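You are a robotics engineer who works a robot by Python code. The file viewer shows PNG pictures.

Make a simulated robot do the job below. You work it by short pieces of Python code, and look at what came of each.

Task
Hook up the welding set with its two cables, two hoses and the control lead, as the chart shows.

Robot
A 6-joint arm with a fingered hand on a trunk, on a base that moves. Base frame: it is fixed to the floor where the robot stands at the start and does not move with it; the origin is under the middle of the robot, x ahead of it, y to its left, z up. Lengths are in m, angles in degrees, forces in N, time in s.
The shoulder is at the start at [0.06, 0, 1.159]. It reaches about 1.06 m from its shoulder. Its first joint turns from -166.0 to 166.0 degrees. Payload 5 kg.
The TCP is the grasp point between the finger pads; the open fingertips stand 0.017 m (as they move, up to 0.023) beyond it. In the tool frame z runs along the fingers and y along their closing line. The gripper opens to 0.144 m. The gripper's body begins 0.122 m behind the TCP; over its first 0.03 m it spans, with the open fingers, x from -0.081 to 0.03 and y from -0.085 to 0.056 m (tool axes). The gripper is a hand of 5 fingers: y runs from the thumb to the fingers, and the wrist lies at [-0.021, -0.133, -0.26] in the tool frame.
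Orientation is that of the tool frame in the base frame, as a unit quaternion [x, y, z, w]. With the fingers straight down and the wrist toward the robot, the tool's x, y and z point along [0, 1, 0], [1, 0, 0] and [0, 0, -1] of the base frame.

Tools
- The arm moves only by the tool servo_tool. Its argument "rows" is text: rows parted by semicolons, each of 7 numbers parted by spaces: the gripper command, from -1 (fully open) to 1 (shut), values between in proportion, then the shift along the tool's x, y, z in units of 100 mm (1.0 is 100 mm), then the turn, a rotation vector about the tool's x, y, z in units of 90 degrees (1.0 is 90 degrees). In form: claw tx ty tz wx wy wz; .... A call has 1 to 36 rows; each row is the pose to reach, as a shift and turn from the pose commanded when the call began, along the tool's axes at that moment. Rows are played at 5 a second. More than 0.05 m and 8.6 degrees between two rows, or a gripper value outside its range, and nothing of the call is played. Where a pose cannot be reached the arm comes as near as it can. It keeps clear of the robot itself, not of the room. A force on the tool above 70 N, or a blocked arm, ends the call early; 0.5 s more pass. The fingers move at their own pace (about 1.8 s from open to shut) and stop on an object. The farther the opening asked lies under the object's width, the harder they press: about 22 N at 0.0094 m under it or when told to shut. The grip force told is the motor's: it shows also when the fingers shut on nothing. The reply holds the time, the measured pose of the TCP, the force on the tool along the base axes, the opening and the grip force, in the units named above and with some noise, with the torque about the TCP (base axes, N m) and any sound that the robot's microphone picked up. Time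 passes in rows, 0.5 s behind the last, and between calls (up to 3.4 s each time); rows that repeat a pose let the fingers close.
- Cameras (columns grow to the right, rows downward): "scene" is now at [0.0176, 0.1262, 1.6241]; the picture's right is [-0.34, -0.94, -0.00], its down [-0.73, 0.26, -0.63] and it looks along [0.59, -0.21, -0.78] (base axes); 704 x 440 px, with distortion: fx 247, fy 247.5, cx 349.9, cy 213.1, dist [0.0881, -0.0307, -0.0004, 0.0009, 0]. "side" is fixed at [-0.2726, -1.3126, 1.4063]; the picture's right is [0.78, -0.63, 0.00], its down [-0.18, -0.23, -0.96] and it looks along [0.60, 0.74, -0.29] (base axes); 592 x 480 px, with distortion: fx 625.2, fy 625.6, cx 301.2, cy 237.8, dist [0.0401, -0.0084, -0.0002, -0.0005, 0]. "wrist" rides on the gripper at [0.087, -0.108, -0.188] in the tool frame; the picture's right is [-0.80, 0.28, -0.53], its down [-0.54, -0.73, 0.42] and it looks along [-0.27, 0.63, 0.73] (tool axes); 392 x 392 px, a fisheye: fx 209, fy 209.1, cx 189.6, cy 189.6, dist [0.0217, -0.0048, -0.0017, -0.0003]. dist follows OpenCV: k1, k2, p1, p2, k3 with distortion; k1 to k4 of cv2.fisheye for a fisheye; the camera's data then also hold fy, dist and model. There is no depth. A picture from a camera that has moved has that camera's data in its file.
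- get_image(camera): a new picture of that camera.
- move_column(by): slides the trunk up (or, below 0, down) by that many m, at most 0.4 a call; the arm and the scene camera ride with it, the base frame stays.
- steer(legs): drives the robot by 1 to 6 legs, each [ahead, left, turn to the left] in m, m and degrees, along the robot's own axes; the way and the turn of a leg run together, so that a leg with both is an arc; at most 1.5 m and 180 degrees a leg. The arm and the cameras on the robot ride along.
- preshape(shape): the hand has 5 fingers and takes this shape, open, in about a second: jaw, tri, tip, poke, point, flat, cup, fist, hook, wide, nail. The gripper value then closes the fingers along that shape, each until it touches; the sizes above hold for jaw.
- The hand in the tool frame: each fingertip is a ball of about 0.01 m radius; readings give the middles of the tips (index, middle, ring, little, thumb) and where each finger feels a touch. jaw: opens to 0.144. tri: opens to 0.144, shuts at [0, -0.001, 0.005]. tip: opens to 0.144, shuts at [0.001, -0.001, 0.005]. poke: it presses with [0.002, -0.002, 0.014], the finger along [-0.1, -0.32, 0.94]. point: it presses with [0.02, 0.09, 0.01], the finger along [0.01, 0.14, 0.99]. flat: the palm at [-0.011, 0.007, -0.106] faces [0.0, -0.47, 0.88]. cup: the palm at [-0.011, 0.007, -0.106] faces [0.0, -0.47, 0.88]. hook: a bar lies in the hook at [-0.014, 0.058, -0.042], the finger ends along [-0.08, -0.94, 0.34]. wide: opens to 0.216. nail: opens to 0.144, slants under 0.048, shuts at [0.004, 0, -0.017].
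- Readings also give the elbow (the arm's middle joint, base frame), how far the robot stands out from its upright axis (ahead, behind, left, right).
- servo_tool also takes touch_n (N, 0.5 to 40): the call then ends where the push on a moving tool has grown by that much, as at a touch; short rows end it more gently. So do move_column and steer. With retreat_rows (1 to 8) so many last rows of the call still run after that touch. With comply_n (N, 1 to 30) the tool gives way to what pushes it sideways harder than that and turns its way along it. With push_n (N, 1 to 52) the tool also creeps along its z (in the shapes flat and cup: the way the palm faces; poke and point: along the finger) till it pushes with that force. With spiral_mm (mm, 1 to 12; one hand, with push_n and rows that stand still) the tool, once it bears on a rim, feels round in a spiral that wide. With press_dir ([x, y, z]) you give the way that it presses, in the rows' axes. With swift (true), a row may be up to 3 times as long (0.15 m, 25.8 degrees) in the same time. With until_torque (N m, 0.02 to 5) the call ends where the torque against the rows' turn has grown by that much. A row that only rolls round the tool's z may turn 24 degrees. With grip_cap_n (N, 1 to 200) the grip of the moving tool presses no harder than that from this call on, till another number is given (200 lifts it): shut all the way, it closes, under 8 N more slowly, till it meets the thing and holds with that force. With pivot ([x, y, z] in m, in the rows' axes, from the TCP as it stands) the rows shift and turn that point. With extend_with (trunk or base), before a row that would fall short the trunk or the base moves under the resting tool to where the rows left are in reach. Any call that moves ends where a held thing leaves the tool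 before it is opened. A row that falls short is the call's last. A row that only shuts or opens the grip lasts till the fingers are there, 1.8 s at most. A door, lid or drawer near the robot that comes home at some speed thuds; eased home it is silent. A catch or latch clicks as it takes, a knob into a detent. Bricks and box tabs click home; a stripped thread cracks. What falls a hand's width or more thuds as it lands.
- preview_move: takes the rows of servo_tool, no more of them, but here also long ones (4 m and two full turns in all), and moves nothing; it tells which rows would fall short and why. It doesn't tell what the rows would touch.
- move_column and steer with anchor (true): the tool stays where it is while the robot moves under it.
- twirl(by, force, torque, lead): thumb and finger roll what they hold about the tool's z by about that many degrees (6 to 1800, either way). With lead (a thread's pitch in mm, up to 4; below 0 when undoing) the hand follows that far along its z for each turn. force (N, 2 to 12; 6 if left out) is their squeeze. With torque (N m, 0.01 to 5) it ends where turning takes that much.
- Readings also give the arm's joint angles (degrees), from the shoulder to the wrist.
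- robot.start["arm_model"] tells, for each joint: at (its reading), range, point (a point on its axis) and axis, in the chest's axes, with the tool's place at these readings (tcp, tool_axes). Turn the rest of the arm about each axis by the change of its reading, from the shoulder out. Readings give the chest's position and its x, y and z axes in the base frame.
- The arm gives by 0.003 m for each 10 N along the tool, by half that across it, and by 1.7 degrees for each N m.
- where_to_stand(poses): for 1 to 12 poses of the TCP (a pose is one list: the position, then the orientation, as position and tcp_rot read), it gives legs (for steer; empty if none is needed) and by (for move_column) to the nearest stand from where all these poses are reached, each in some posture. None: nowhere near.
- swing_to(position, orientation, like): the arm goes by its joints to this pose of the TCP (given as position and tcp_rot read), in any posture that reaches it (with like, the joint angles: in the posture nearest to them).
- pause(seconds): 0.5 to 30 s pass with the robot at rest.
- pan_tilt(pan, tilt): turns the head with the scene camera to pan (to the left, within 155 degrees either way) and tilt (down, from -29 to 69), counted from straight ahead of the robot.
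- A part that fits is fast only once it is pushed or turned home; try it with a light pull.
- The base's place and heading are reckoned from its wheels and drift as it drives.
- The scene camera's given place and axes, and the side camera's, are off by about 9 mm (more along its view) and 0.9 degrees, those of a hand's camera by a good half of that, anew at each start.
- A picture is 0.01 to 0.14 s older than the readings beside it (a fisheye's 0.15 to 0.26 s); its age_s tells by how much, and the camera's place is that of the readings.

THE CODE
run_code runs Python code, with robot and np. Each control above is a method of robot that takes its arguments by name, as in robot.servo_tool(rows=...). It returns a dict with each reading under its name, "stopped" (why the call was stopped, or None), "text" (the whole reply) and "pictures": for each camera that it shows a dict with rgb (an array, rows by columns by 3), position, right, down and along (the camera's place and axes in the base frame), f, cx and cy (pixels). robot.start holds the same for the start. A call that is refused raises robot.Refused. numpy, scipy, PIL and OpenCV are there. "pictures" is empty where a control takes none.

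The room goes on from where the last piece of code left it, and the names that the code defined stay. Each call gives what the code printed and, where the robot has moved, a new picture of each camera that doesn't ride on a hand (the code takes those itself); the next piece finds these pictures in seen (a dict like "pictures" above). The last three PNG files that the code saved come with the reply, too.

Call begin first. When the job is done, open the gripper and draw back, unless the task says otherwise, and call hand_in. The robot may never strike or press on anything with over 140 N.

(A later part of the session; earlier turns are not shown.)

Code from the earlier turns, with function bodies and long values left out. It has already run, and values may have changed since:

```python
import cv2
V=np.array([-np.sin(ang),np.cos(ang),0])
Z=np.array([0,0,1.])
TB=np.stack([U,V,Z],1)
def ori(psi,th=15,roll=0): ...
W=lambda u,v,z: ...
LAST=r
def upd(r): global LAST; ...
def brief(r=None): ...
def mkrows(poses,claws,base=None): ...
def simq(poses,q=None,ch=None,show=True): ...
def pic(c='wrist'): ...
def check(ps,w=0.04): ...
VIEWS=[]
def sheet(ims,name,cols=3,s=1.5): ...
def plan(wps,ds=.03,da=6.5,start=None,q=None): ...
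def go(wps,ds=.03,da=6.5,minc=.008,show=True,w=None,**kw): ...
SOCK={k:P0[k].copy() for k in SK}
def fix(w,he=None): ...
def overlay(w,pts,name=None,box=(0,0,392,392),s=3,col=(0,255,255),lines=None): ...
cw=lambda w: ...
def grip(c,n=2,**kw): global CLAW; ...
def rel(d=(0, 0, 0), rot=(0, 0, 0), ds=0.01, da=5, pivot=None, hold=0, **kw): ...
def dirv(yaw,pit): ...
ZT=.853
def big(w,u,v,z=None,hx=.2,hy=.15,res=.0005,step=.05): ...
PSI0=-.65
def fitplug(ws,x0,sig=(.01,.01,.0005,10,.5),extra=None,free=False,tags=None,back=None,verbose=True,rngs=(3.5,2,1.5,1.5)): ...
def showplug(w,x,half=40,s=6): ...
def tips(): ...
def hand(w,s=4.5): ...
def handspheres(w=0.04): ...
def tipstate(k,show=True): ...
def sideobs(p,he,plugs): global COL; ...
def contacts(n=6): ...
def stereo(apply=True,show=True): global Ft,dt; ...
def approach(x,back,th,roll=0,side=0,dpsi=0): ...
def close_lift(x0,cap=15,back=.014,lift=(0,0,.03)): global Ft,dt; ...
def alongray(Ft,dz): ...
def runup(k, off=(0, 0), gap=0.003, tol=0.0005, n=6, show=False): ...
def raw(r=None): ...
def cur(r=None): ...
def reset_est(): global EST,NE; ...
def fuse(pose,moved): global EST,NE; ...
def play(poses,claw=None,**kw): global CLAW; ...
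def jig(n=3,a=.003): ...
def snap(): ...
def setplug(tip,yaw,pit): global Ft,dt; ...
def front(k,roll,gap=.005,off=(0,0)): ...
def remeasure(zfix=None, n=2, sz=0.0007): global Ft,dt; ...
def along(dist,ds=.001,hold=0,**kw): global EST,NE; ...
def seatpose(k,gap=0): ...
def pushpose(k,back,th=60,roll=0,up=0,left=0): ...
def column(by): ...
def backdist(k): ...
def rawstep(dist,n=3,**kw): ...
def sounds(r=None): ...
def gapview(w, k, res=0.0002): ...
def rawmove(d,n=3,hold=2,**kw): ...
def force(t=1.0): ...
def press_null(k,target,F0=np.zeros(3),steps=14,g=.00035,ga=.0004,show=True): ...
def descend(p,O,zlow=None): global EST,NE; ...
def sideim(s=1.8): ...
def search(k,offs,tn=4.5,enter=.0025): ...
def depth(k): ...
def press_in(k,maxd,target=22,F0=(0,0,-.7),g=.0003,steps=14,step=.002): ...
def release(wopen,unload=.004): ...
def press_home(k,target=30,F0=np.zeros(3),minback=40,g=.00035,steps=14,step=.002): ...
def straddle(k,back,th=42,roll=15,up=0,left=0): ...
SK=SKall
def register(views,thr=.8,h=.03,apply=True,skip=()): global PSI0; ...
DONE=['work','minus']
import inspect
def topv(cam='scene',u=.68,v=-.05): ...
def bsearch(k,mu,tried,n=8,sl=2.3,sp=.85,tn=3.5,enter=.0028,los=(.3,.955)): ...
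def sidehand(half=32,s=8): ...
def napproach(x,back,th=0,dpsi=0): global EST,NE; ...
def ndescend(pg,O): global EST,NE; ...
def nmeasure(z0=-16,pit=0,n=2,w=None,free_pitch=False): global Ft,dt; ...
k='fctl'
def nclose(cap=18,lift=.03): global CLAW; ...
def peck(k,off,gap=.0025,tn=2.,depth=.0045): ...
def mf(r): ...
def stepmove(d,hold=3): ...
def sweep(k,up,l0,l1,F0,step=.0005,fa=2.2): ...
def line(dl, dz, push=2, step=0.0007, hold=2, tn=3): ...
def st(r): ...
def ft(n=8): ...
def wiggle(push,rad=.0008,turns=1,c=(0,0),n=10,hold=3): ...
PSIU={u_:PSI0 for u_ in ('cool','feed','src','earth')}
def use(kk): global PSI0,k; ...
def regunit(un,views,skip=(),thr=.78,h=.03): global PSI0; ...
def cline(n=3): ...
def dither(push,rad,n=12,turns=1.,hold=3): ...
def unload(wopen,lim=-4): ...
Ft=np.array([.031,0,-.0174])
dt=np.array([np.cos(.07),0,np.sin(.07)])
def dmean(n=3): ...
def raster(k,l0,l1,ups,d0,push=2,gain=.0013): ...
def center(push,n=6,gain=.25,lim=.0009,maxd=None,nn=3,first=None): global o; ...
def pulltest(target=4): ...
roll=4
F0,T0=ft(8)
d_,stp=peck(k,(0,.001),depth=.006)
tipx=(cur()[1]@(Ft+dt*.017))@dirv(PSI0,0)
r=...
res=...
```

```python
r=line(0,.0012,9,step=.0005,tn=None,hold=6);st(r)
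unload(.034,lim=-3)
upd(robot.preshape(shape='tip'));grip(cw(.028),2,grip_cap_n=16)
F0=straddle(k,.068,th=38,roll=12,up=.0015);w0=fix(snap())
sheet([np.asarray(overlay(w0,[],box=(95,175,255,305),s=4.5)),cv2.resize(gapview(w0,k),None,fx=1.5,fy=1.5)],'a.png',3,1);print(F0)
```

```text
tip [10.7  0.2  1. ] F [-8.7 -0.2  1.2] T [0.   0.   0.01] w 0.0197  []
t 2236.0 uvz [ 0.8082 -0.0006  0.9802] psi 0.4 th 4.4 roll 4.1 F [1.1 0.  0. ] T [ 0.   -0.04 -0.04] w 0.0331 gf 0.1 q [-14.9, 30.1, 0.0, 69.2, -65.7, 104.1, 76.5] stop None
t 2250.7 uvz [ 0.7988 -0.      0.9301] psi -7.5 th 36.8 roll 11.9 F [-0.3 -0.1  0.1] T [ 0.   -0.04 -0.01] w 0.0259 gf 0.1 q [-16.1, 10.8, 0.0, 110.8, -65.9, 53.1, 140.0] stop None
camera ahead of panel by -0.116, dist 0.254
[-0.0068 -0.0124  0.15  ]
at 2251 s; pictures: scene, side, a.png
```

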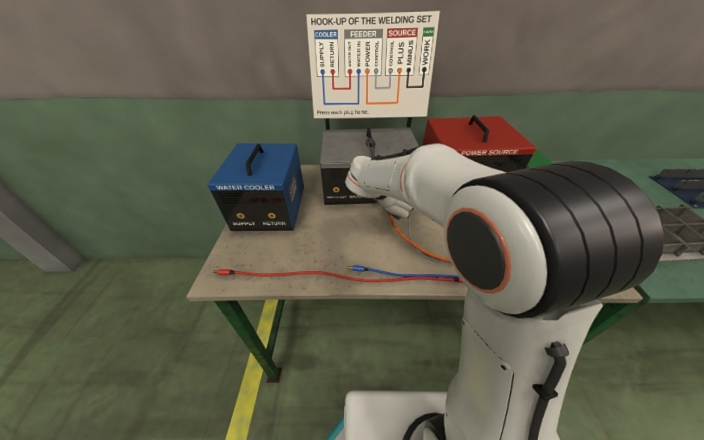

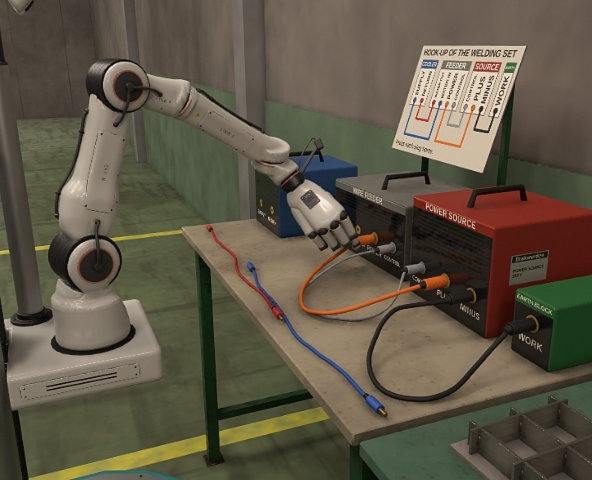

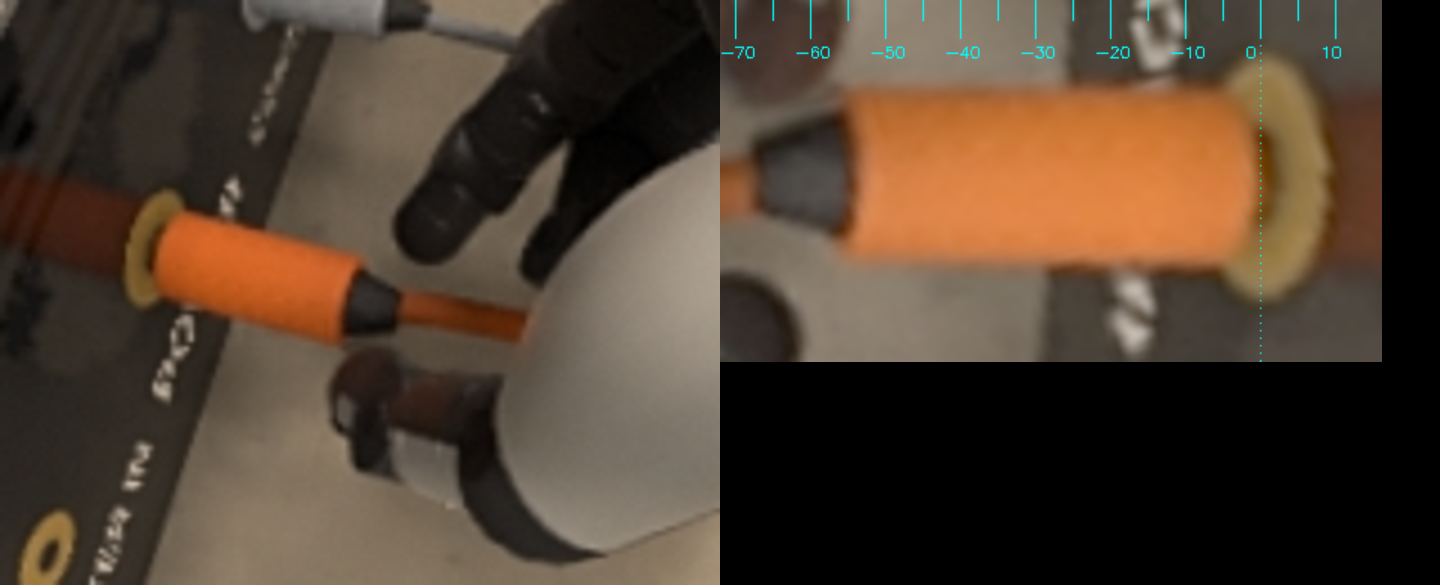

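```python
rel((0,0,-.0025),ds=.001);F0,T0=ft(6);print(F0,T0)
grip(1,3,grip_cap_n=16);reset_est();brief();tips();o=np.zeros(2)
for push,n_ in ((6,1),(12,3),(17,2),(20,3),(22,3)):
    res=center(push,n_,gain=.22,lim=.001,maxd=-.052)
    if res: break
print(res);w2=fix(snap());sheet([np.asarray(overlay(w2,[],box=(95,175,255,305),s=4.5)),cv2.resize(gapview(w2,k),None,fx=1.5,fy=1.5)],'a.png',3,1)
```

```text
[ 0.0172 -0.0349  0.0817] [-0.0103  0.0057 -0.01  ]
t 2257.2 uvz [0.7972 0.0004 0.9276] psi -7.6 th 36.7 roll 11.9 F [-1.8 -0.8 -0.1] T [-0.01  0.01  0.01] w 0.0004 gf 16.4 q [-16.0, 11.1, 0.0, 110.9, -66.1, 53.0, 140.4] stop None
   >> touch: [[0.0033, 0.0014, 0.0089], -, -, -, [0.0021, -0.0102, 0.0055]]
   tips [[0.0019, 0.0079, 0.0064], [-0.0114, -0.0049, -0.0761], [0.0009, -0.018, 0.0048]]
6 [-0. -0.] []  tcp-S [-72.7  -4.5   2.4] F [-5.3 -1.3 -0.2] line at socket: left 11.1 up 2.7 touch [[3.0, 1.0, 9.0], [1.0, -10.0, 6.0]] []
12 [-1.  -0.6] []  tcp-S [-71.7  -6.2   1.2] F [-10.4  -0.8   0.1] line at socket: left 1.1 up -1.6 touch [[3.0, 1.0, 10.0], [2.0, -8.0, 6.0]] []
12 [-0.2  0.4] []  tcp-S [-71.4  -6.3   1.4] F [-12.1  -1.1  -0.2] line at socket: left 1.9 up -1.3 touch [[3.0, 1.0, 9.0], [1.0, -10.0, 6.0]] []
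12 [-0.4  0.3] []  tcp-S [-71.1  -5.8   1.6] F [-10.8  -1.5   0. ] line at socket: left 4.9 up -2.1 touch [[3.0, 2.0, 8.0], [1.0, -9.0, 6.0]] []
17 [-1.   0.5] []  tcp-S [-70.8  -7.8   2.3] F [-16.   -1.1  -0. ] line at socket: left -2.5 up -0.2 touch [[3.0, 2.0, 8.0], [1.0, -9.0, 6.0]] []
17 [0.5 0. ] []  tcp-S [-70.4  -7.8   2.5] F [-15.7  -1.6   0. ] line at socket: left -0.4 up -1.3 touch [[4.0, 1.0, 9.0], [1.0, -9.0, 6.0]] []
20 [0.1 0.3] []  tcp-S [-69.1  -6.3   2.1] F [-19.7  -1.8   0. ] line at socket: left 1.1 up -2.5 touch [[4.0, 2.0, 10.0], [-0.0, -9.0, 6.0]] []
20 [-0.2  0.5] ['heard: snap']  tcp-S [-65.5  -6.4   2.2] F [-15.1  -1.7   0. ] line at socket: left 0.0 up -2.2 touch [[3.0, 2.0, 9.0], [0.0, -9.0, 6.0]] []
snap
camera ahead of panel by -0.109, dist 0.249
at 2283 s; pictures: scene, side, a.png
```

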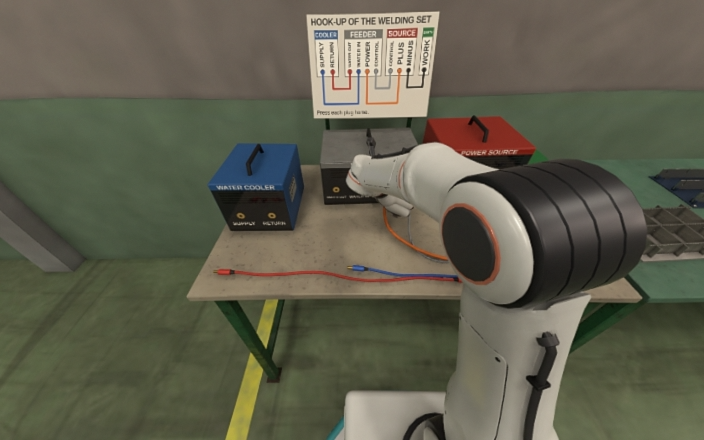

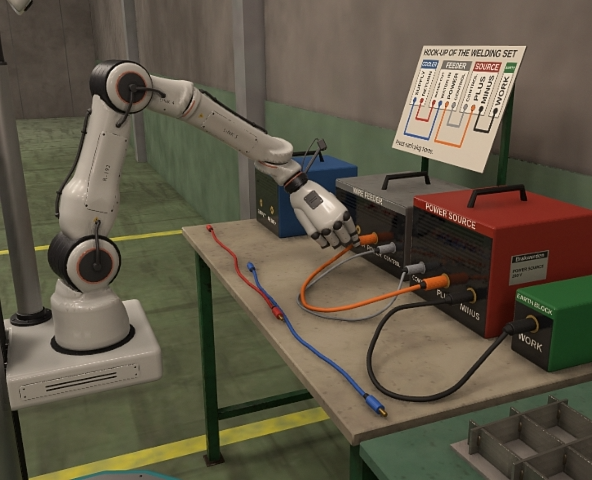

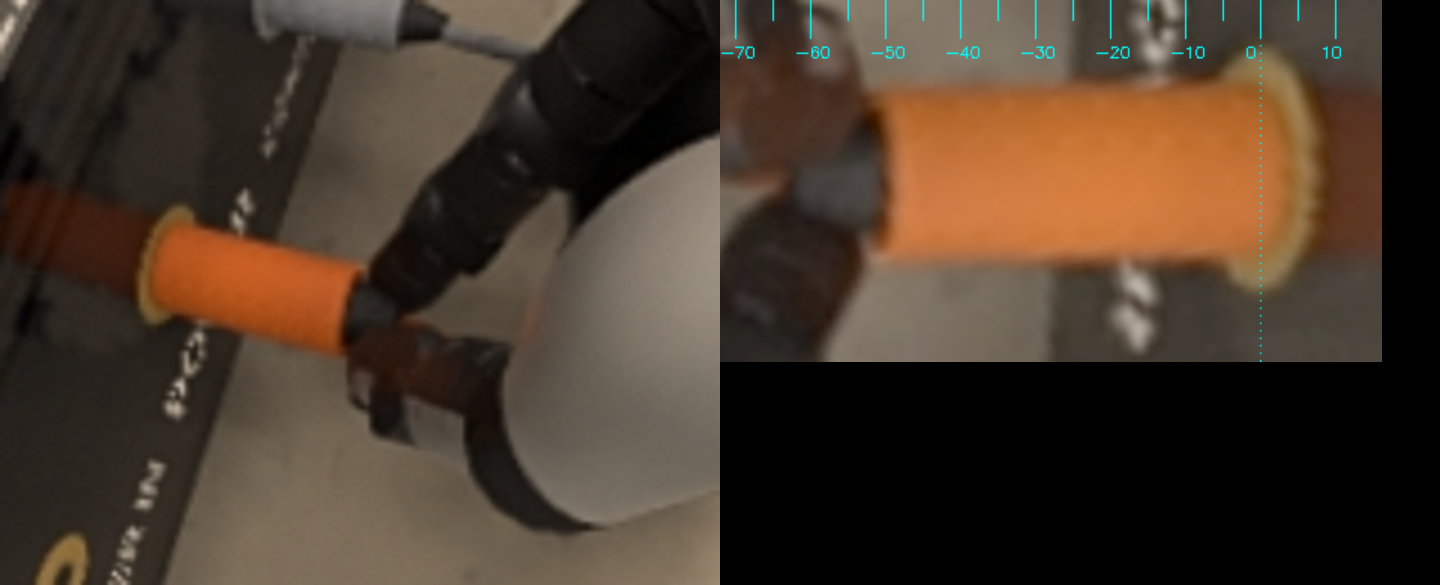

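```python
unload(.03,lim=-4);DONE.append('power')
go([(W(.72,.01,.99),ori(0,15,5))],ds=.015,da=4,show=False);jig(1);w0=fix(snap());g1=gapview(w0,k)
go([(W(.60,-.10,1.04),ori(0,5))],ds=.025,da=5,show=False);jig(2);w1=fix(snap())
upd(robot.preshape(shape='nail'));grip(cw(.025),2)
go([(W(.58,-.05,1.02),ori(10,5))],ds=.025,da=5,show=False)
r=upd(robot.steer(legs=[[0,.24,0]]));reset_est();print(r['text'].split('\n')[-6:]);brief()
sheet([big(w1,.62,-.1,hx=.3,hy=.16,res=.0006),g1],'a.png',2,1)
```

```text
t 2292.7 uvz [ 0.7516 -0.0115  0.9662] psi -7.5 th 37.1 roll 11.9 F [-0.8 -0.8 -0.3] T [ 0.02 -0.    0.01] w 0.031 gf 0.1 q [-16.3, 1.2, 0.0, 116.9, -64.5, 56.0, 136.0] stop None
camera ahead of panel by -0.110, dist 0.309
['trunk travel left (down, up): [-0.398, 0.192]', 'robot x, y, heading: [0.1582, 0.1702, -16.1]', 'stands out: [0.542, 0.319, 0.319, 0.319]', 'chest position: [0.1569, 0.1661, 0.9879]', 'chest axes: [[0.9592, -0.2828, -0.0004], [0.2828, 0.9592, -0.0001], [0.0004, 0.0, 1.0]]', 'head pan, tilt: [0.0, 42.1]']
t 2306.8 uvz [0.5835 0.1973 1.0183] psi 10.0 th 4.9 roll 0.2 F [-0.  -0.9 -0.6] T [0.05 0.01 0.05] w 0.0241 gf 0.1 q [-18.4, -11.9, 0.0, 116.6, -66.6, 95.0, 79.9] stop None
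at 2307 s; pictures: scene, side
```

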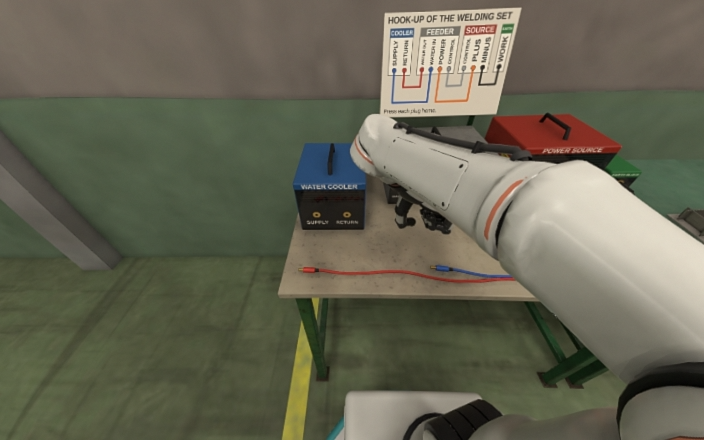

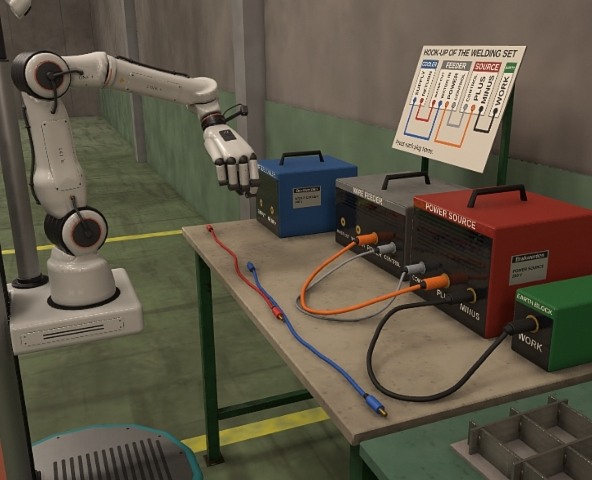

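```python
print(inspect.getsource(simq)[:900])
n1=len(VIEWS)
for (u_,v_,z_),(ps_,th_,rl) in (((.66,.16,.96),(0,20,10)),((.70,.10,.95),(10,25,15)),((.68,.20,.95),(-15,25,0)),((.56,.30,.96),(5,20,10)),((.57,.38,.95),(10,25,15)),((.56,.44,.96),(-5,20,10)),((.58,.42,.97),(35,10,0))):
    go([(W(u_,v_,z_),ori(ps_,th_,rl))],ds=.02,da=5,show=False);jig(2);snap()
P0=PSI0;register(range(n1,len(VIEWS)),thr=.72,h=.034,skip=DONE);dps=PSI0-P0
for u_ in PSIU: PSIU[u_]+=dps
regunit('feed',range(n1,len(VIEWS)),skip=DONE,thr=.72);regunit('cool',range(n1,len(VIEWS)),skip=DONE,thr=.72);print(PSIU)
sheet([np.asarray(overlay(fix(VIEWS[i]),[SOCK[s_] for s_ in SK],s=1.6)) for i in (n1,n1+3,n1+5)]+[big(w1,.62,-.1,hx=.3,hy=.16,res=.001),g1,big(fix(VIEWS[-1]),.6,.42,hx=.18,hy=.14,res=.0006)],'a.png',3,1)
```

```text
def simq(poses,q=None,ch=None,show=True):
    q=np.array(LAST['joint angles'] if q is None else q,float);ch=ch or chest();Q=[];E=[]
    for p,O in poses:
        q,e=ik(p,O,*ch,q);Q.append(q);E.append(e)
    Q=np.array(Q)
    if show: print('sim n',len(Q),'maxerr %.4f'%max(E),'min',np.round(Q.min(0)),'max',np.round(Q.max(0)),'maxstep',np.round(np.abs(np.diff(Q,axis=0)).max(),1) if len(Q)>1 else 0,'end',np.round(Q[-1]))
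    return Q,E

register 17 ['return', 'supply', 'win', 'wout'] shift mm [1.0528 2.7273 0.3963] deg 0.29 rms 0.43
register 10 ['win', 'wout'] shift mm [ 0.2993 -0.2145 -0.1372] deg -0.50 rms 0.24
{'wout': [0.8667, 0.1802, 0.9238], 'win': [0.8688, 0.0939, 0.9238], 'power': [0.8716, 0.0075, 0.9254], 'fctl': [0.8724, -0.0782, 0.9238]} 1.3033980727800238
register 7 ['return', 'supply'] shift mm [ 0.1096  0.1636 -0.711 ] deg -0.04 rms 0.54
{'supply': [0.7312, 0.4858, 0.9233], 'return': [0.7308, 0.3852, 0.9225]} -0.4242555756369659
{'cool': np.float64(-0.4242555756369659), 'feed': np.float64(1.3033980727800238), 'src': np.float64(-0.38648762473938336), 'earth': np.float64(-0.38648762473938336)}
at 2334 s; pictures: scene, side, a.png
```

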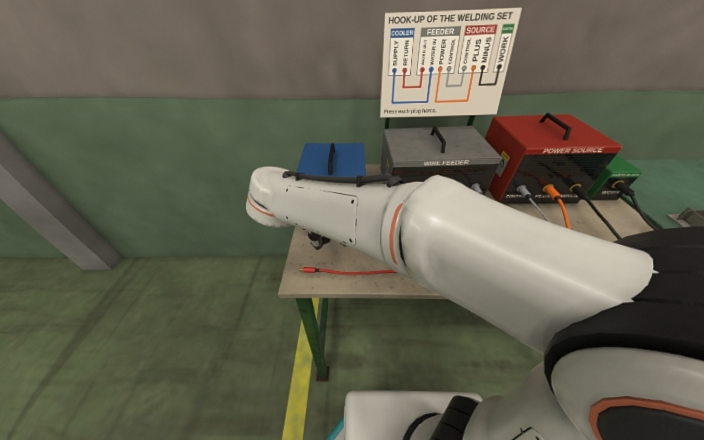

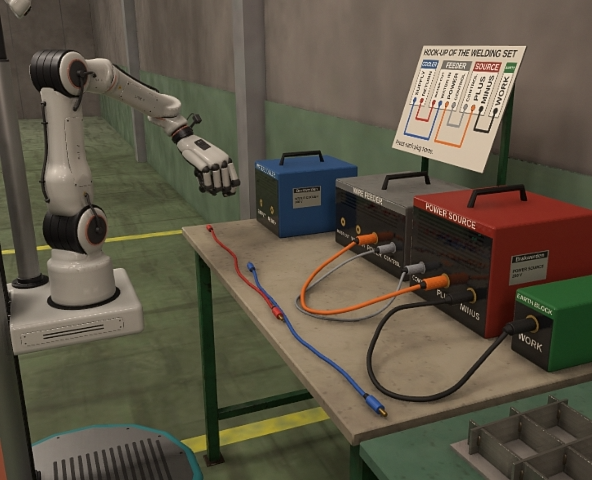

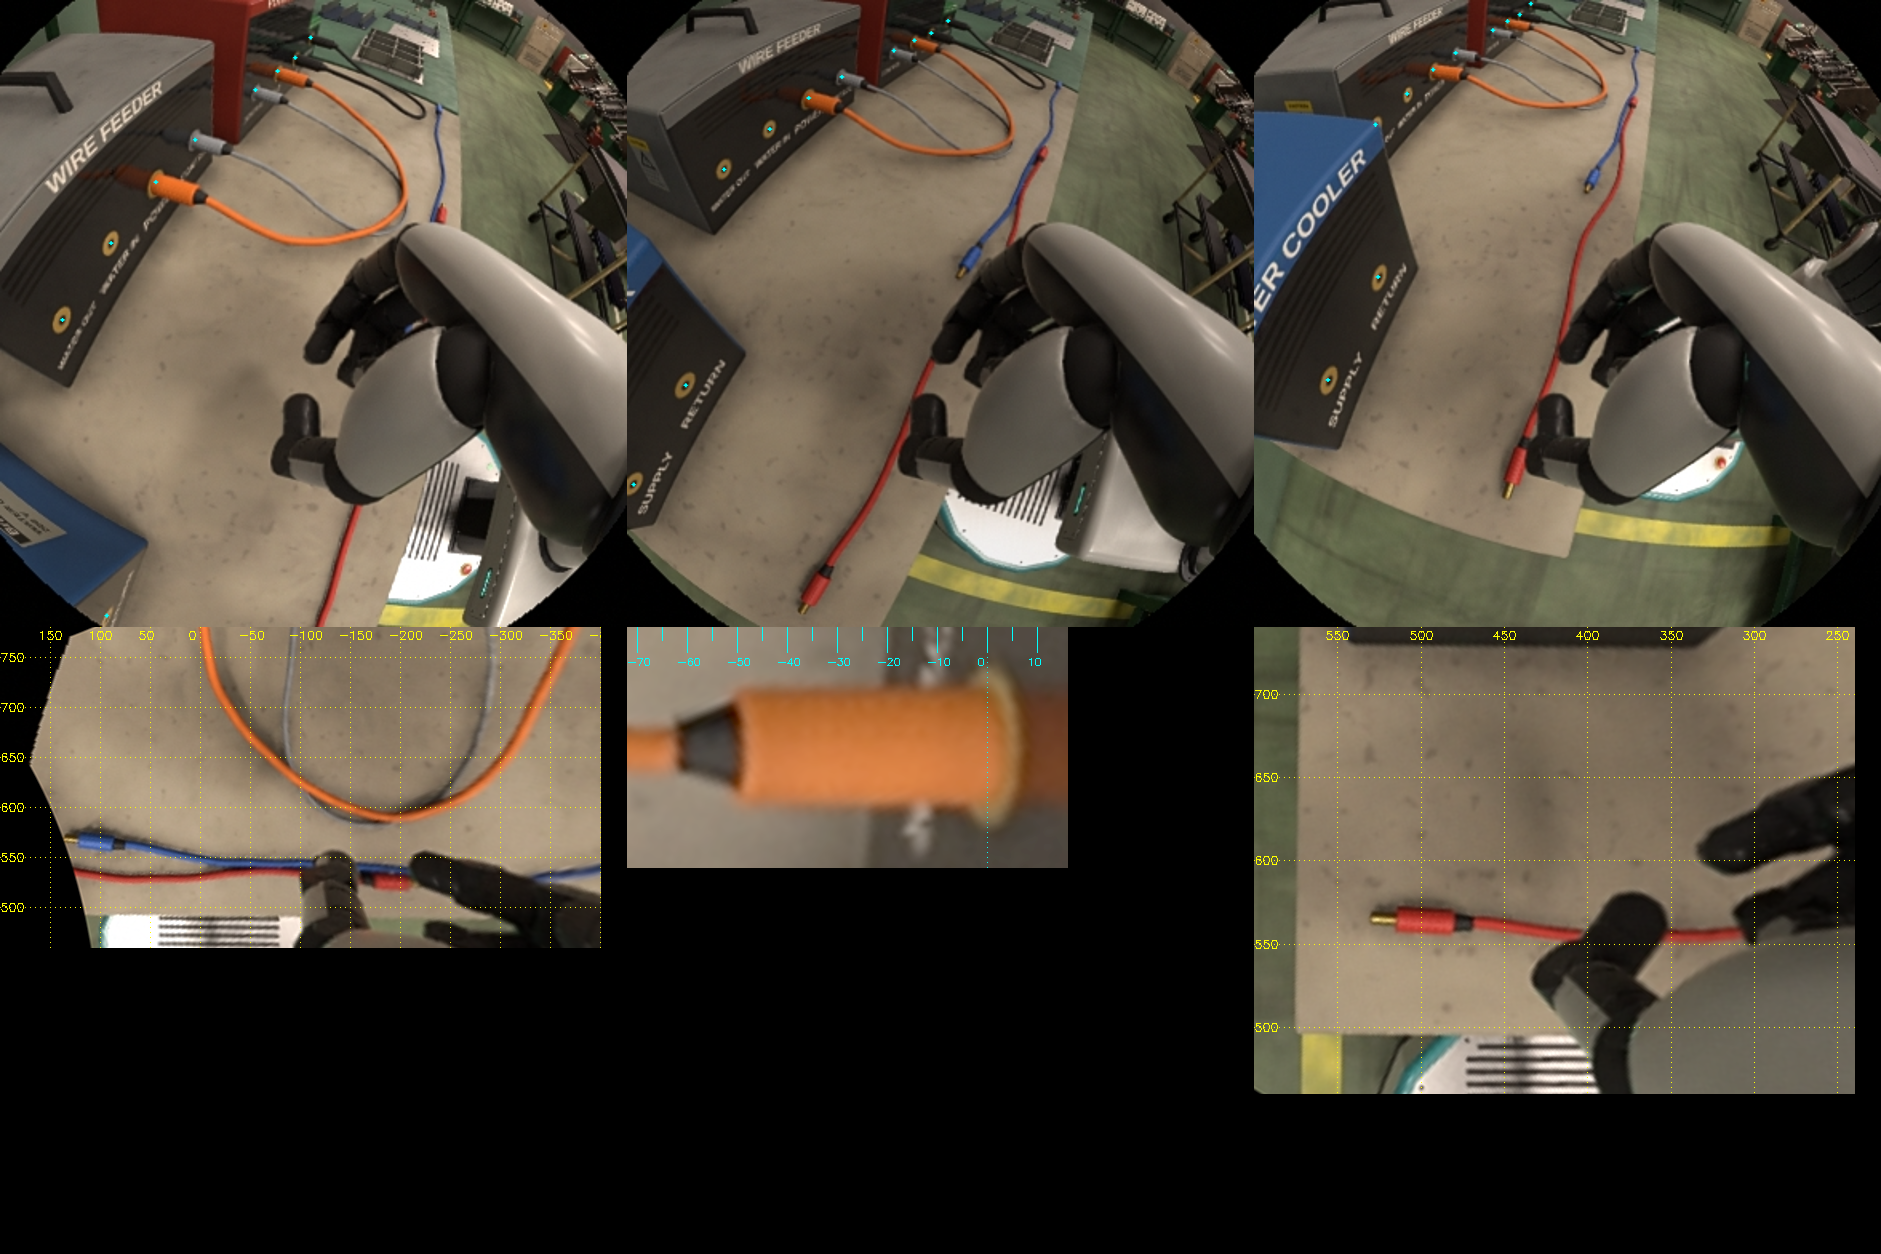

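```python
PSIU['feed']=1.6;COL='red';w=fix(VIEWS[-1]);x=fitplug([w,fix(VIEWS[-2])],[.566,.513,ZT+.0072,86,0],back=None,rngs=(5,3.5,2,1.5,1.5))
go([(W(.57,.46,.94),ori(70,9))],ds=.02,da=5,show=False)
pg,O=napproach(x,.022,th=9);w2=fix(snap());x2=fitplug([w2],x,back=None,rngs=(5,3.5,2,1.5,1.5))
pg,O=napproach(x2,.022,th=9);ndescend(pg,O)
w1=nclose(14)
Ft=np.array([.0255,0,-.0135]);dt=np.array([np.cos(.157),0,np.sin(.157)])
i1=nmeasure(-17,9,w=w1);i2=nmeasure(-17,9)
sheet([np.asarray(showplug(w2,x2)),i1,i2],'a.png',3,1)
```

```text
plug red [ 0.5641  0.5151  0.8605 87.2093 -0.0848] n [58, 57] cost 28.5 
clear ((0.0911, 'cool', 6), -0.0225)
plug red [ 0.5649  0.5151  0.8605 86.3124 -0.1049] n [50] cost 5.1 
clear ((0.091, 'cool', 6), -0.0225)
t 2348.8 uvz [0.5641 0.4915 0.8442] psi 86.4 th 9.1 roll -0.1 F [ 0.2  1.  -0.3] T [ 0.03 -0.   -0.01] w 0.0241 gf 0.0 q [-41.7, -2.9, 0.0, 135.0, -61.7, 28.4, 87.1] stop stopped in row 20: the force on the tool changed by as much as was asked; the commanded pose now lies on the row's line, as far along as the tool got
   >> stopped in row 20: the force on the tool changed by as much as was asked; the commanded pose now lies on the row's line, as far along as the tool got
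t 2351.2 uvz [0.563  0.492  0.8436] psi 86.5 th 9.1 roll -0.1 F [0.6 0.1 2.7] T [ 0.   -0.05  0.  ] w 0.0107 gf 5.4 q [-41.7, -2.9, 0.0, 135.1, -62.2, 28.3, 87.6] stop None
   >> touch: [[0.003, 0.0092, -0.0106], -, -, -, [0.0033, -0.0093, -0.0163]]
   contacts [[3.6, 7.0, -15.3], [nan, nan, nan], [3.3, -9.4, -17.2]] tips [[4.9, 14.3, -16.1], [-12.1, -4.0, -82.7], [3.0, -16.2, -19.1]] w 10.2
t 2355.0 uvz [0.5649 0.4918 0.872 ] psi 86.5 th 9.1 roll -0.1 F [ 0.1  0.  -0.8] T [-0.   -0.02 -0.02] w 0.01 gf 14.3 q [-41.7, -6.0, 0.0, 133.4, -55.3, 31.8, 78.0] stop None
   >> touch: [[0.0042, 0.0062, -0.0152], -, -, -, [0.0027, -0.009, -0.0168]]
   contacts [[4.1, 6.8, -15.2], [nan, nan, nan], [3.2, -9.4, -16.9]] tips [[4.9, 14.3, -16.1], [-12.1, -4.0, -82.7], [3.0, -16.2, -19.1]] w 10.0
   in hand F [ 25.5  -2.2 -13.5] tip [ 39.8  -3.  -11.2] yaw -3.3 pitch 9.0 pinch y -0.9
   in hand F [ 25.3  -2.4 -13.5] tip [ 39.6  -3.  -11.3] yaw -2.7 pitch 9.0 pinch y -1.3
at 2358 s; pictures: scene, side, a.png
```

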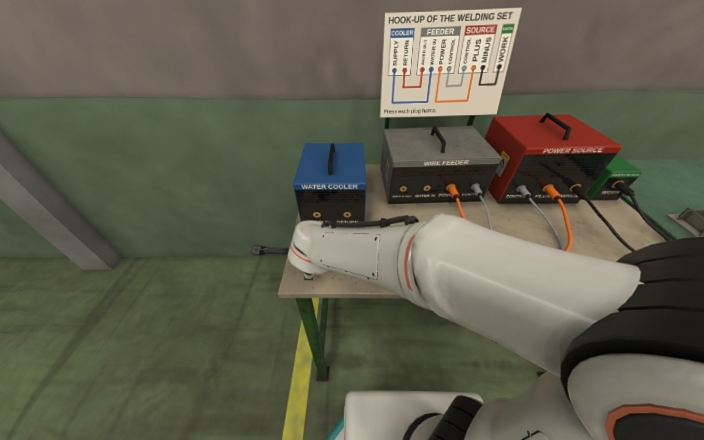

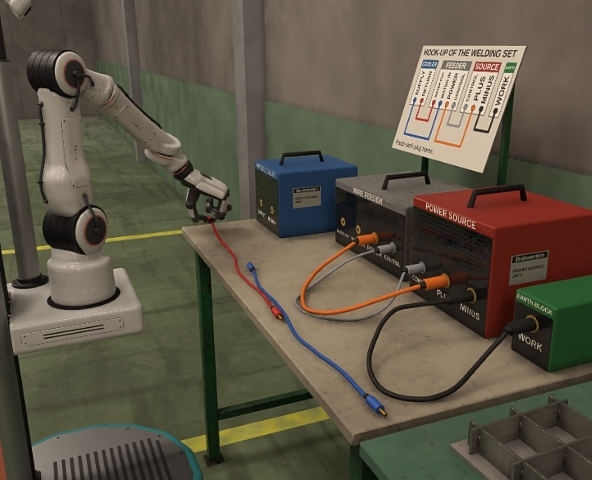

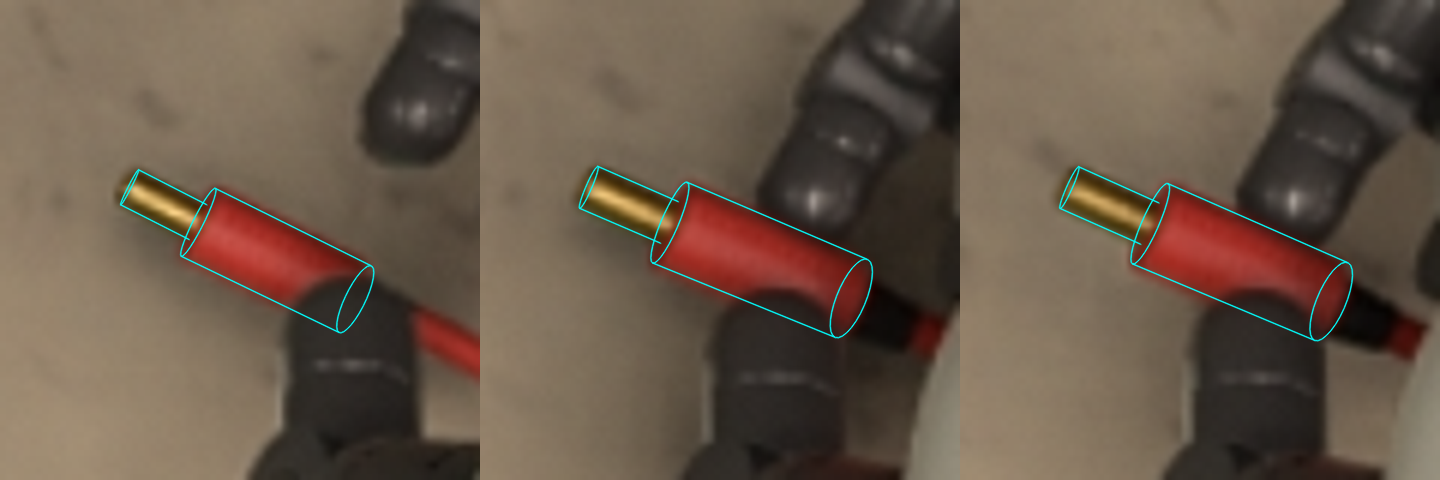

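```python
A=[(W(.56,.50,.97),ori(86,15)),(W(.55,.52,1.15),ori(75,30)),(W(.54,.50,1.33),ori(55,50)),(W(.55,.42,1.47),ori(30,65)),(W(.57,.32,1.57),ori(10,72))]
B=[(W(.64,.22,1.58),ori(0,72)),(W(.76,.20,1.57),ori(0,72))]
C=[(W(.70,.20,1.48),ori(0,70)),(W(.55,.22,1.35),ori(0,55)),(W(.47,.27,1.20),ori(0,35)),(W(.47,.35,1.05),ori(0,20)),(W(.55,.385,.93),ori(0,9))]
q=LAST['joint angles'];st_=cur()
for wp in A+B+C:
    ps,Q,e,stp=plan([wp],.02,4,start=st_,q=q);q=Q[-1];st_=wp;print(np.round(wp[0]@TB,2),'%.4f %.1f'%(e,stp),np.round(q),check(ps,.02)[0])
print([j['range'] for j in robot.start['arm_model']['joints']] if 'joints' in robot.start['arm_model'] else robot.start['arm_model'])
```

```text
[0.56 0.5  0.97] 0.0000 4.9 [-40. -16.   0. 128. -39.  39.  58.] (0.0963, 'cool', 6)
[0.55 0.52 1.15] 0.0000 1.8 [-43. -24.   0. 114. -39.  57.  62.] (0.1016, 'cool', 6)
[0.54 0.5  1.33] 0.0000 2.8 [-54. -29.   0. 100. -62.  76.  88.] (0.1784, 'cool', 4)
[0.55 0.42 1.47] 0.0000 3.9 [-63. -24.   0.  85. -96. 103.  99.] (0.3143, 'coolH', 4)
[0.57 0.32 1.57] 0.0000 3.0 [ -57.  -15.    0.   65. -115.  117.   90.] (0.4235, 'coolH', 1)
[0.64 0.22 1.58] 0.0000 3.4 [ -34.   -9.    0.   59. -100.  104.   92.] (0.5092, 'coolH', 1)
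[0.76 0.2  1.57] 0.0000 3.1 [-20.   6.   0.  43. -86.  92.  94.] (0.494, 'feedH', 1)
[0.7  0.2  1.48] 0.0000 7.9 [-24. -14.   0.  79. -89.  87. 109.] (0.4274, 'coolH', 2)
[0.55 0.22 1.35] 0.0000 3.8 [ -43.  -32.    0.  103. -102.  116.   99.] (0.3457, 'cool', 2)
[0.47 0.27 1.2 ] 0.0000 3.2 [ -55.  -33.    0.  115. -103.  139.   92.] (0.2871, 'cool', 2)
[0.47 0.35 1.05] 0.0000 2.8 [-55. -18.   0. 120. -78. 124. 109.] (0.236, 'cool', 0)
[0.55 0.38 0.93] 0.0000 3.3 [-44.   5.   0. 113. -64. 104. 113.] (0.1177, 'cool', 17)
{'at': [110.71, 10.98, 0.0, 82.93, -7.86, 122.96, -151.71], 'range': [[-164.0, 164.0], [-84.0, 118.0], [0.0, 0.0], [2.0, 147.0], [-164.0, 164.0], [-164.0, 164.0], [-172.0, 172.0]], 'point': [[0.0607, 0.0009, -0.1714], [0.0609, 0.001, 0.0002], [0.0538, -0.0178, 0.1044], [0.0237, -0.0976, 0.3401], [-0.0235, -0.2226, 0.3703], [-0.122, -0.483, 0.3516], [-0.0799, -0.4831, 0.2957]], 'axis': [[-0.0007, -0.0009, -1.0], [0.9354, -0.3536, -0.0004], [0.0, 0.0, 0.0], [0.9354, -0.3536, -0.0004], [-0.3528, -0.9333, -0.0672], [0.6287, -0.7626, -0.1521], [0.6013, -0.0008, -0.799]], 'slides': [False, False, False, False, False, False, False], 'tcp': [0.0112, -0.462, 0.0913], 'tool_axes': [[0.0, 1.0, -0.0009], [1.0, 0.0, -0.0006], [-0.0006, -0.0009, -1.0]]}
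at 2358 s; pictures: none, as the robot has not moved
```

```python
def sidew(s=1.5): return np.asarray(overlay(pic('side'),[],box=(130,20,470,380),s=s))
ims=[]
go(A[:2],ds=.012,da=3,show=False);ims.append(sidew())
go(A[2:3],ds=.008,da=3);ims.append(sidew());contacts(2)
sheet(ims+[np.asarray(hand(fix(snap())))],'a.png',3,1)
```

```text
t 2368.7 uvz [0.5411 0.5001 1.3271] psi 55.0 th 50.1 roll 0.2 F [-0.5  0.3 -1. ] T [ 0.02 -0.04 -0.02] w 0.0082 gf 13.5 q [-53.4, -28.5, 0.0, 101.0, -61.4, 74.7, 88.8] stop None
   >> touch: [[0.0041, 0.0065, -0.013], -, -, -, [0.003, -0.0086, -0.0145]]
   contacts [[3.8, 5.6, -12.6], [nan, nan, nan], [3.0, -8.8, -13.6]] tips [[4.9, 12.6, -15.9], [-12.2, -2.9, -84.9], [4.5, -17.6, -17.9]] w 8.2
at 2371 s; pictures: scene, side, a.png
```

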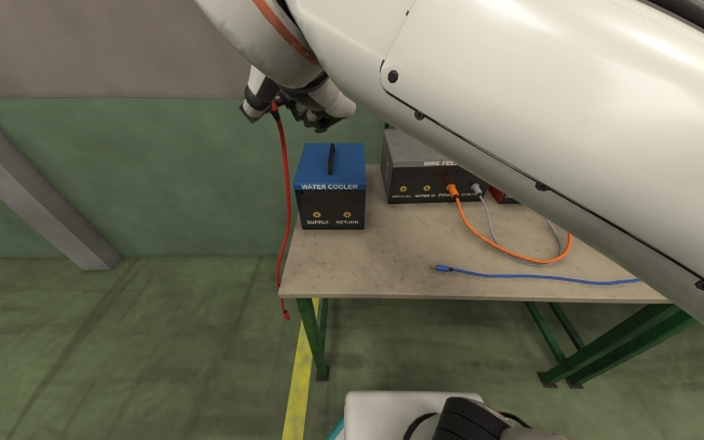

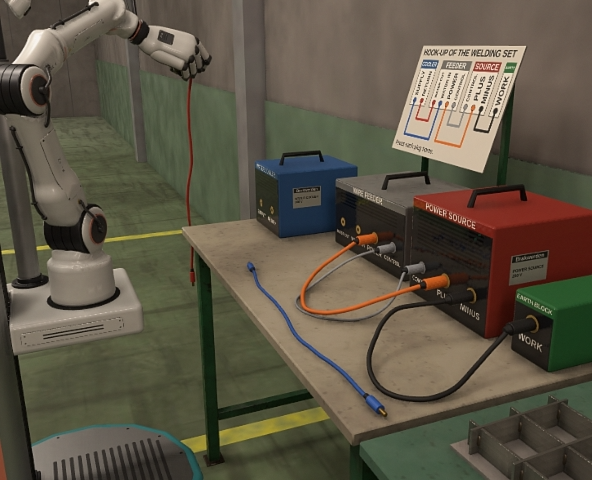

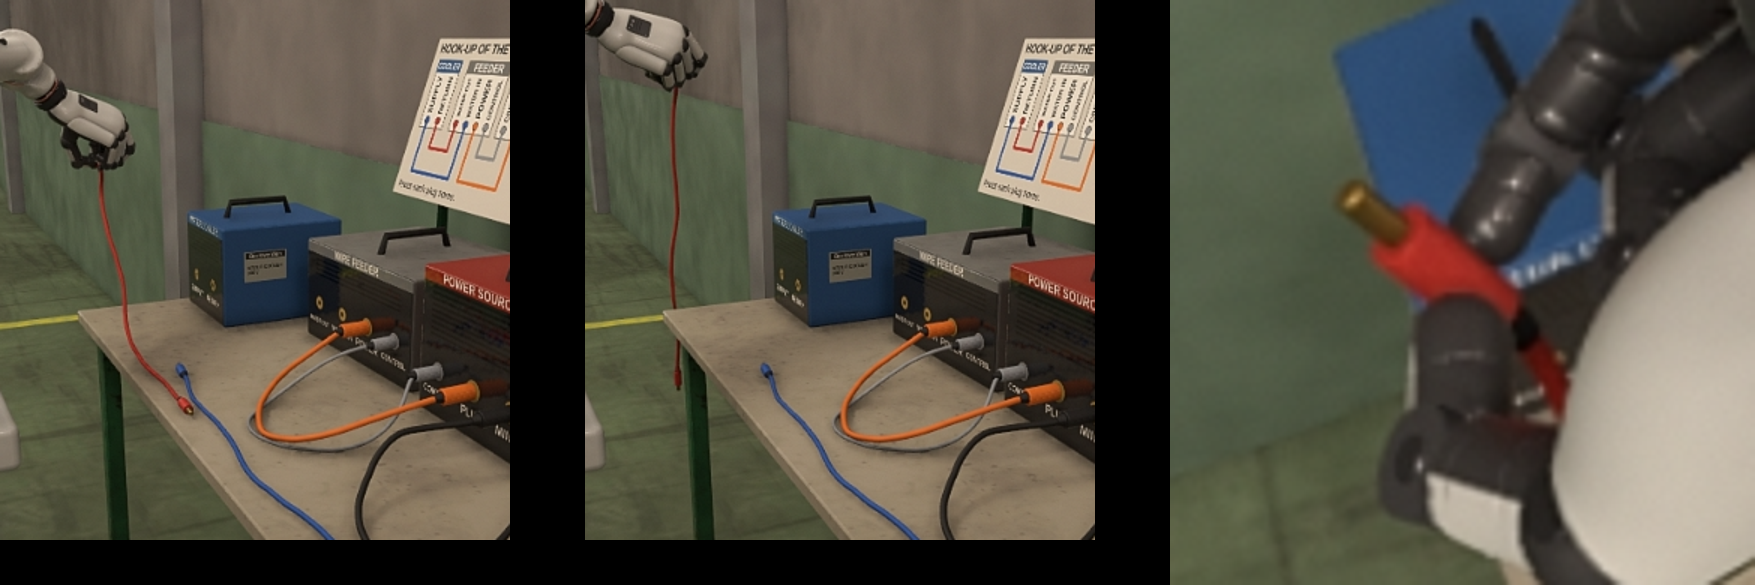

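```python
A2=[(W(.49,.50,1.42),ori(45,56)),(W(.49,.46,1.52),ori(32,65)),(W(.51,.41,1.57),ori(22,70)),(W(.60,.27,1.575),ori(8,72)),(W(.68,.20,1.57),ori(0,72))]
ps,Q,e,stp=plan(A2,.02,4);print(e,stp,np.round(Q.min(0)),np.round(Q.max(0)),len(ps))
print(robot.preview_move(rows=mkrows(ps[:36],[1]*len(ps[:36])))['text'][:600])
r=go(A2,ds=.02,da=4,grip_cap_n=9)
sheet([sidew(),np.asarray(hand(fix(snap())))],'a.png',3,1)
```

```text
4.0502968772850045e-08 5.122096093501753 [ -79.  -28.    0.   58. -124.   80.   83.] [-26.  -7.   0.  99. -66. 127.  96.] 31
every row is in reach
fingertips at the last pose, as now bent (base frame): [[0.692, -0.008, 1.58], [0.629, 0.027, 1.585], [0.615, 0.035, 1.566], [0.604, 0.039, 1.552], [0.698, 0.022, 1.58]]
t 2379.0 uvz [0.6812 0.1989 1.5712] psi -0.5 th 72.0 roll 0.1 F [-0.3 -0.2 -1.2] T [ 0.01 -0.01 -0.01] w 0.0083 gf 8.7 q [-26.1, -6.7, 0.0, 57.9, -91.6, 96.1, 95.4] stop None
   >> touch: [[0.0033, 0.0065, -0.0149], -, -, -, [0.0041, -0.0087, -0.0134]]
at 2380 s; pictures: scene, side, a.png
```

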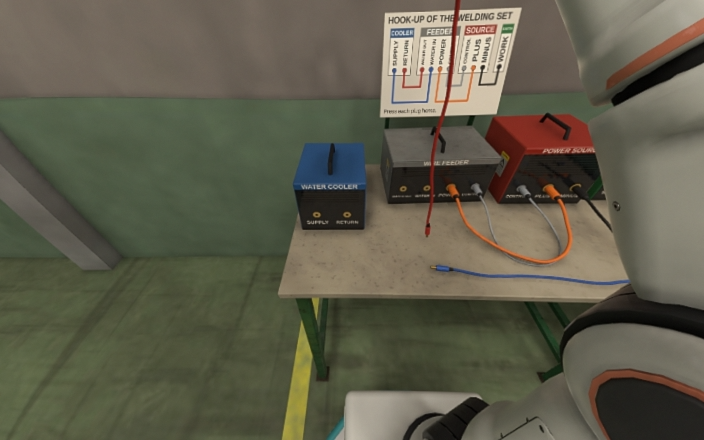

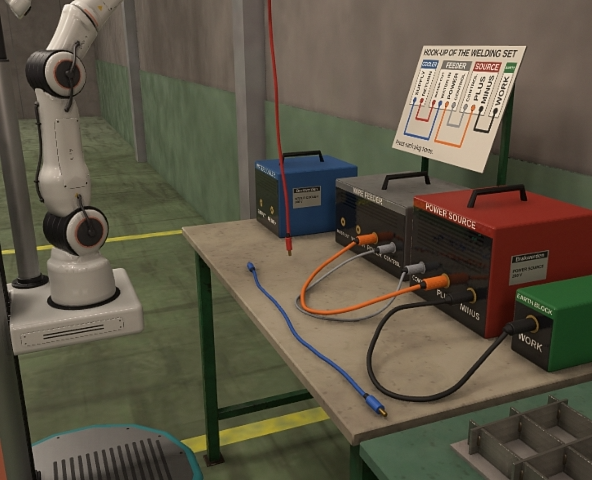

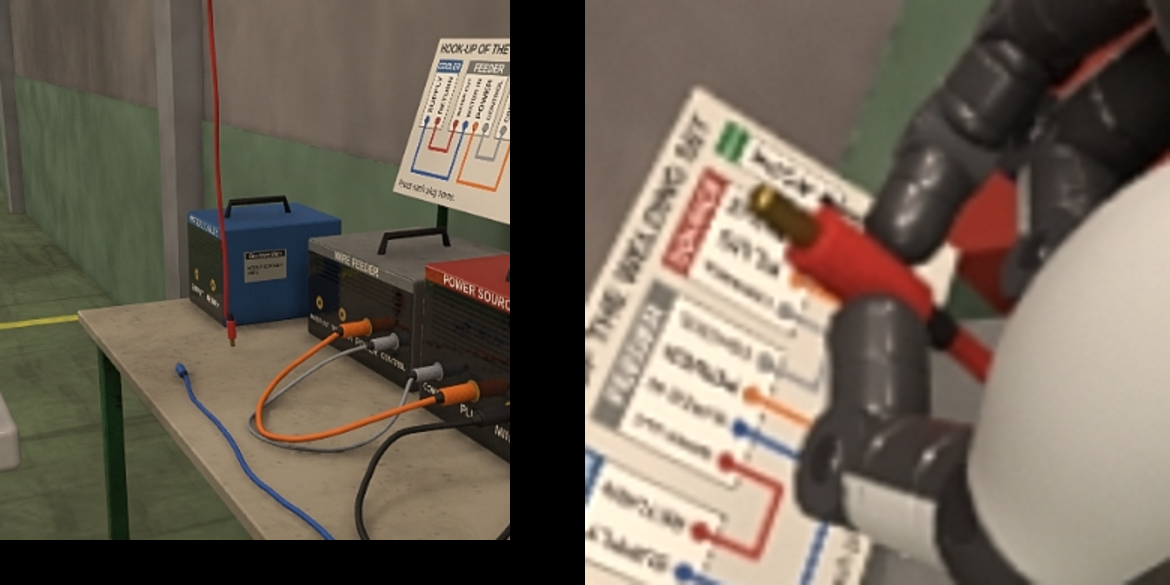

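```python
go([(W(.77,.19,1.565),ori(0,72))],ds=.008,da=3,show=False);upd(robot.pause(seconds=1.5))
ims=[sidew()]
go([(W(.76,.19,1.525),ori(0,70)),(W(.62,.20,1.46),ori(0,62)),(W(.52,.23,1.36),ori(0,50))],ds=.014,da=3);ims.append(sidew())
go([(W(.47,.32,1.22),ori(20,38)),(W(.49,.42,1.07),ori(45,22))],ds=.016,da=3);ims.append(sidew())
sheet(ims,'a.png',3,1.2)
```

```text
t 2396.5 uvz [0.52   0.2312 1.3609] psi -0.0 th 50.1 roll -0.1 F [ 0.1 -1.1 -0.5] T [-0.01 -0.08  0.01] w 0.0071 gf 4.8 q [-48.6, -30.7, 0.0, 97.4, -110.1, 131.3, 86.4] stop None
   >> touch: [[0.0051, 0.0061, -0.0132], -, -, -, [0.0036, -0.0087, -0.012]]
t 2401.6 uvz [0.4889 0.4182 1.0664] psi 44.9 th 21.7 roll 0.2 F [-0.5  0.1 -0.9] T [0.02 0.05 0.01] w 0.0075 gf 4.1 q [-56.5, -29.7, 0.0, 127.1, -68.1, 88.7, 91.4] stop None
   >> touch: [[0.0015, 0.0056, -0.0108], -, -, -, [0.0018, -0.0104, -0.0093]]
at 2402 s; pictures: scene, side, a.png
```

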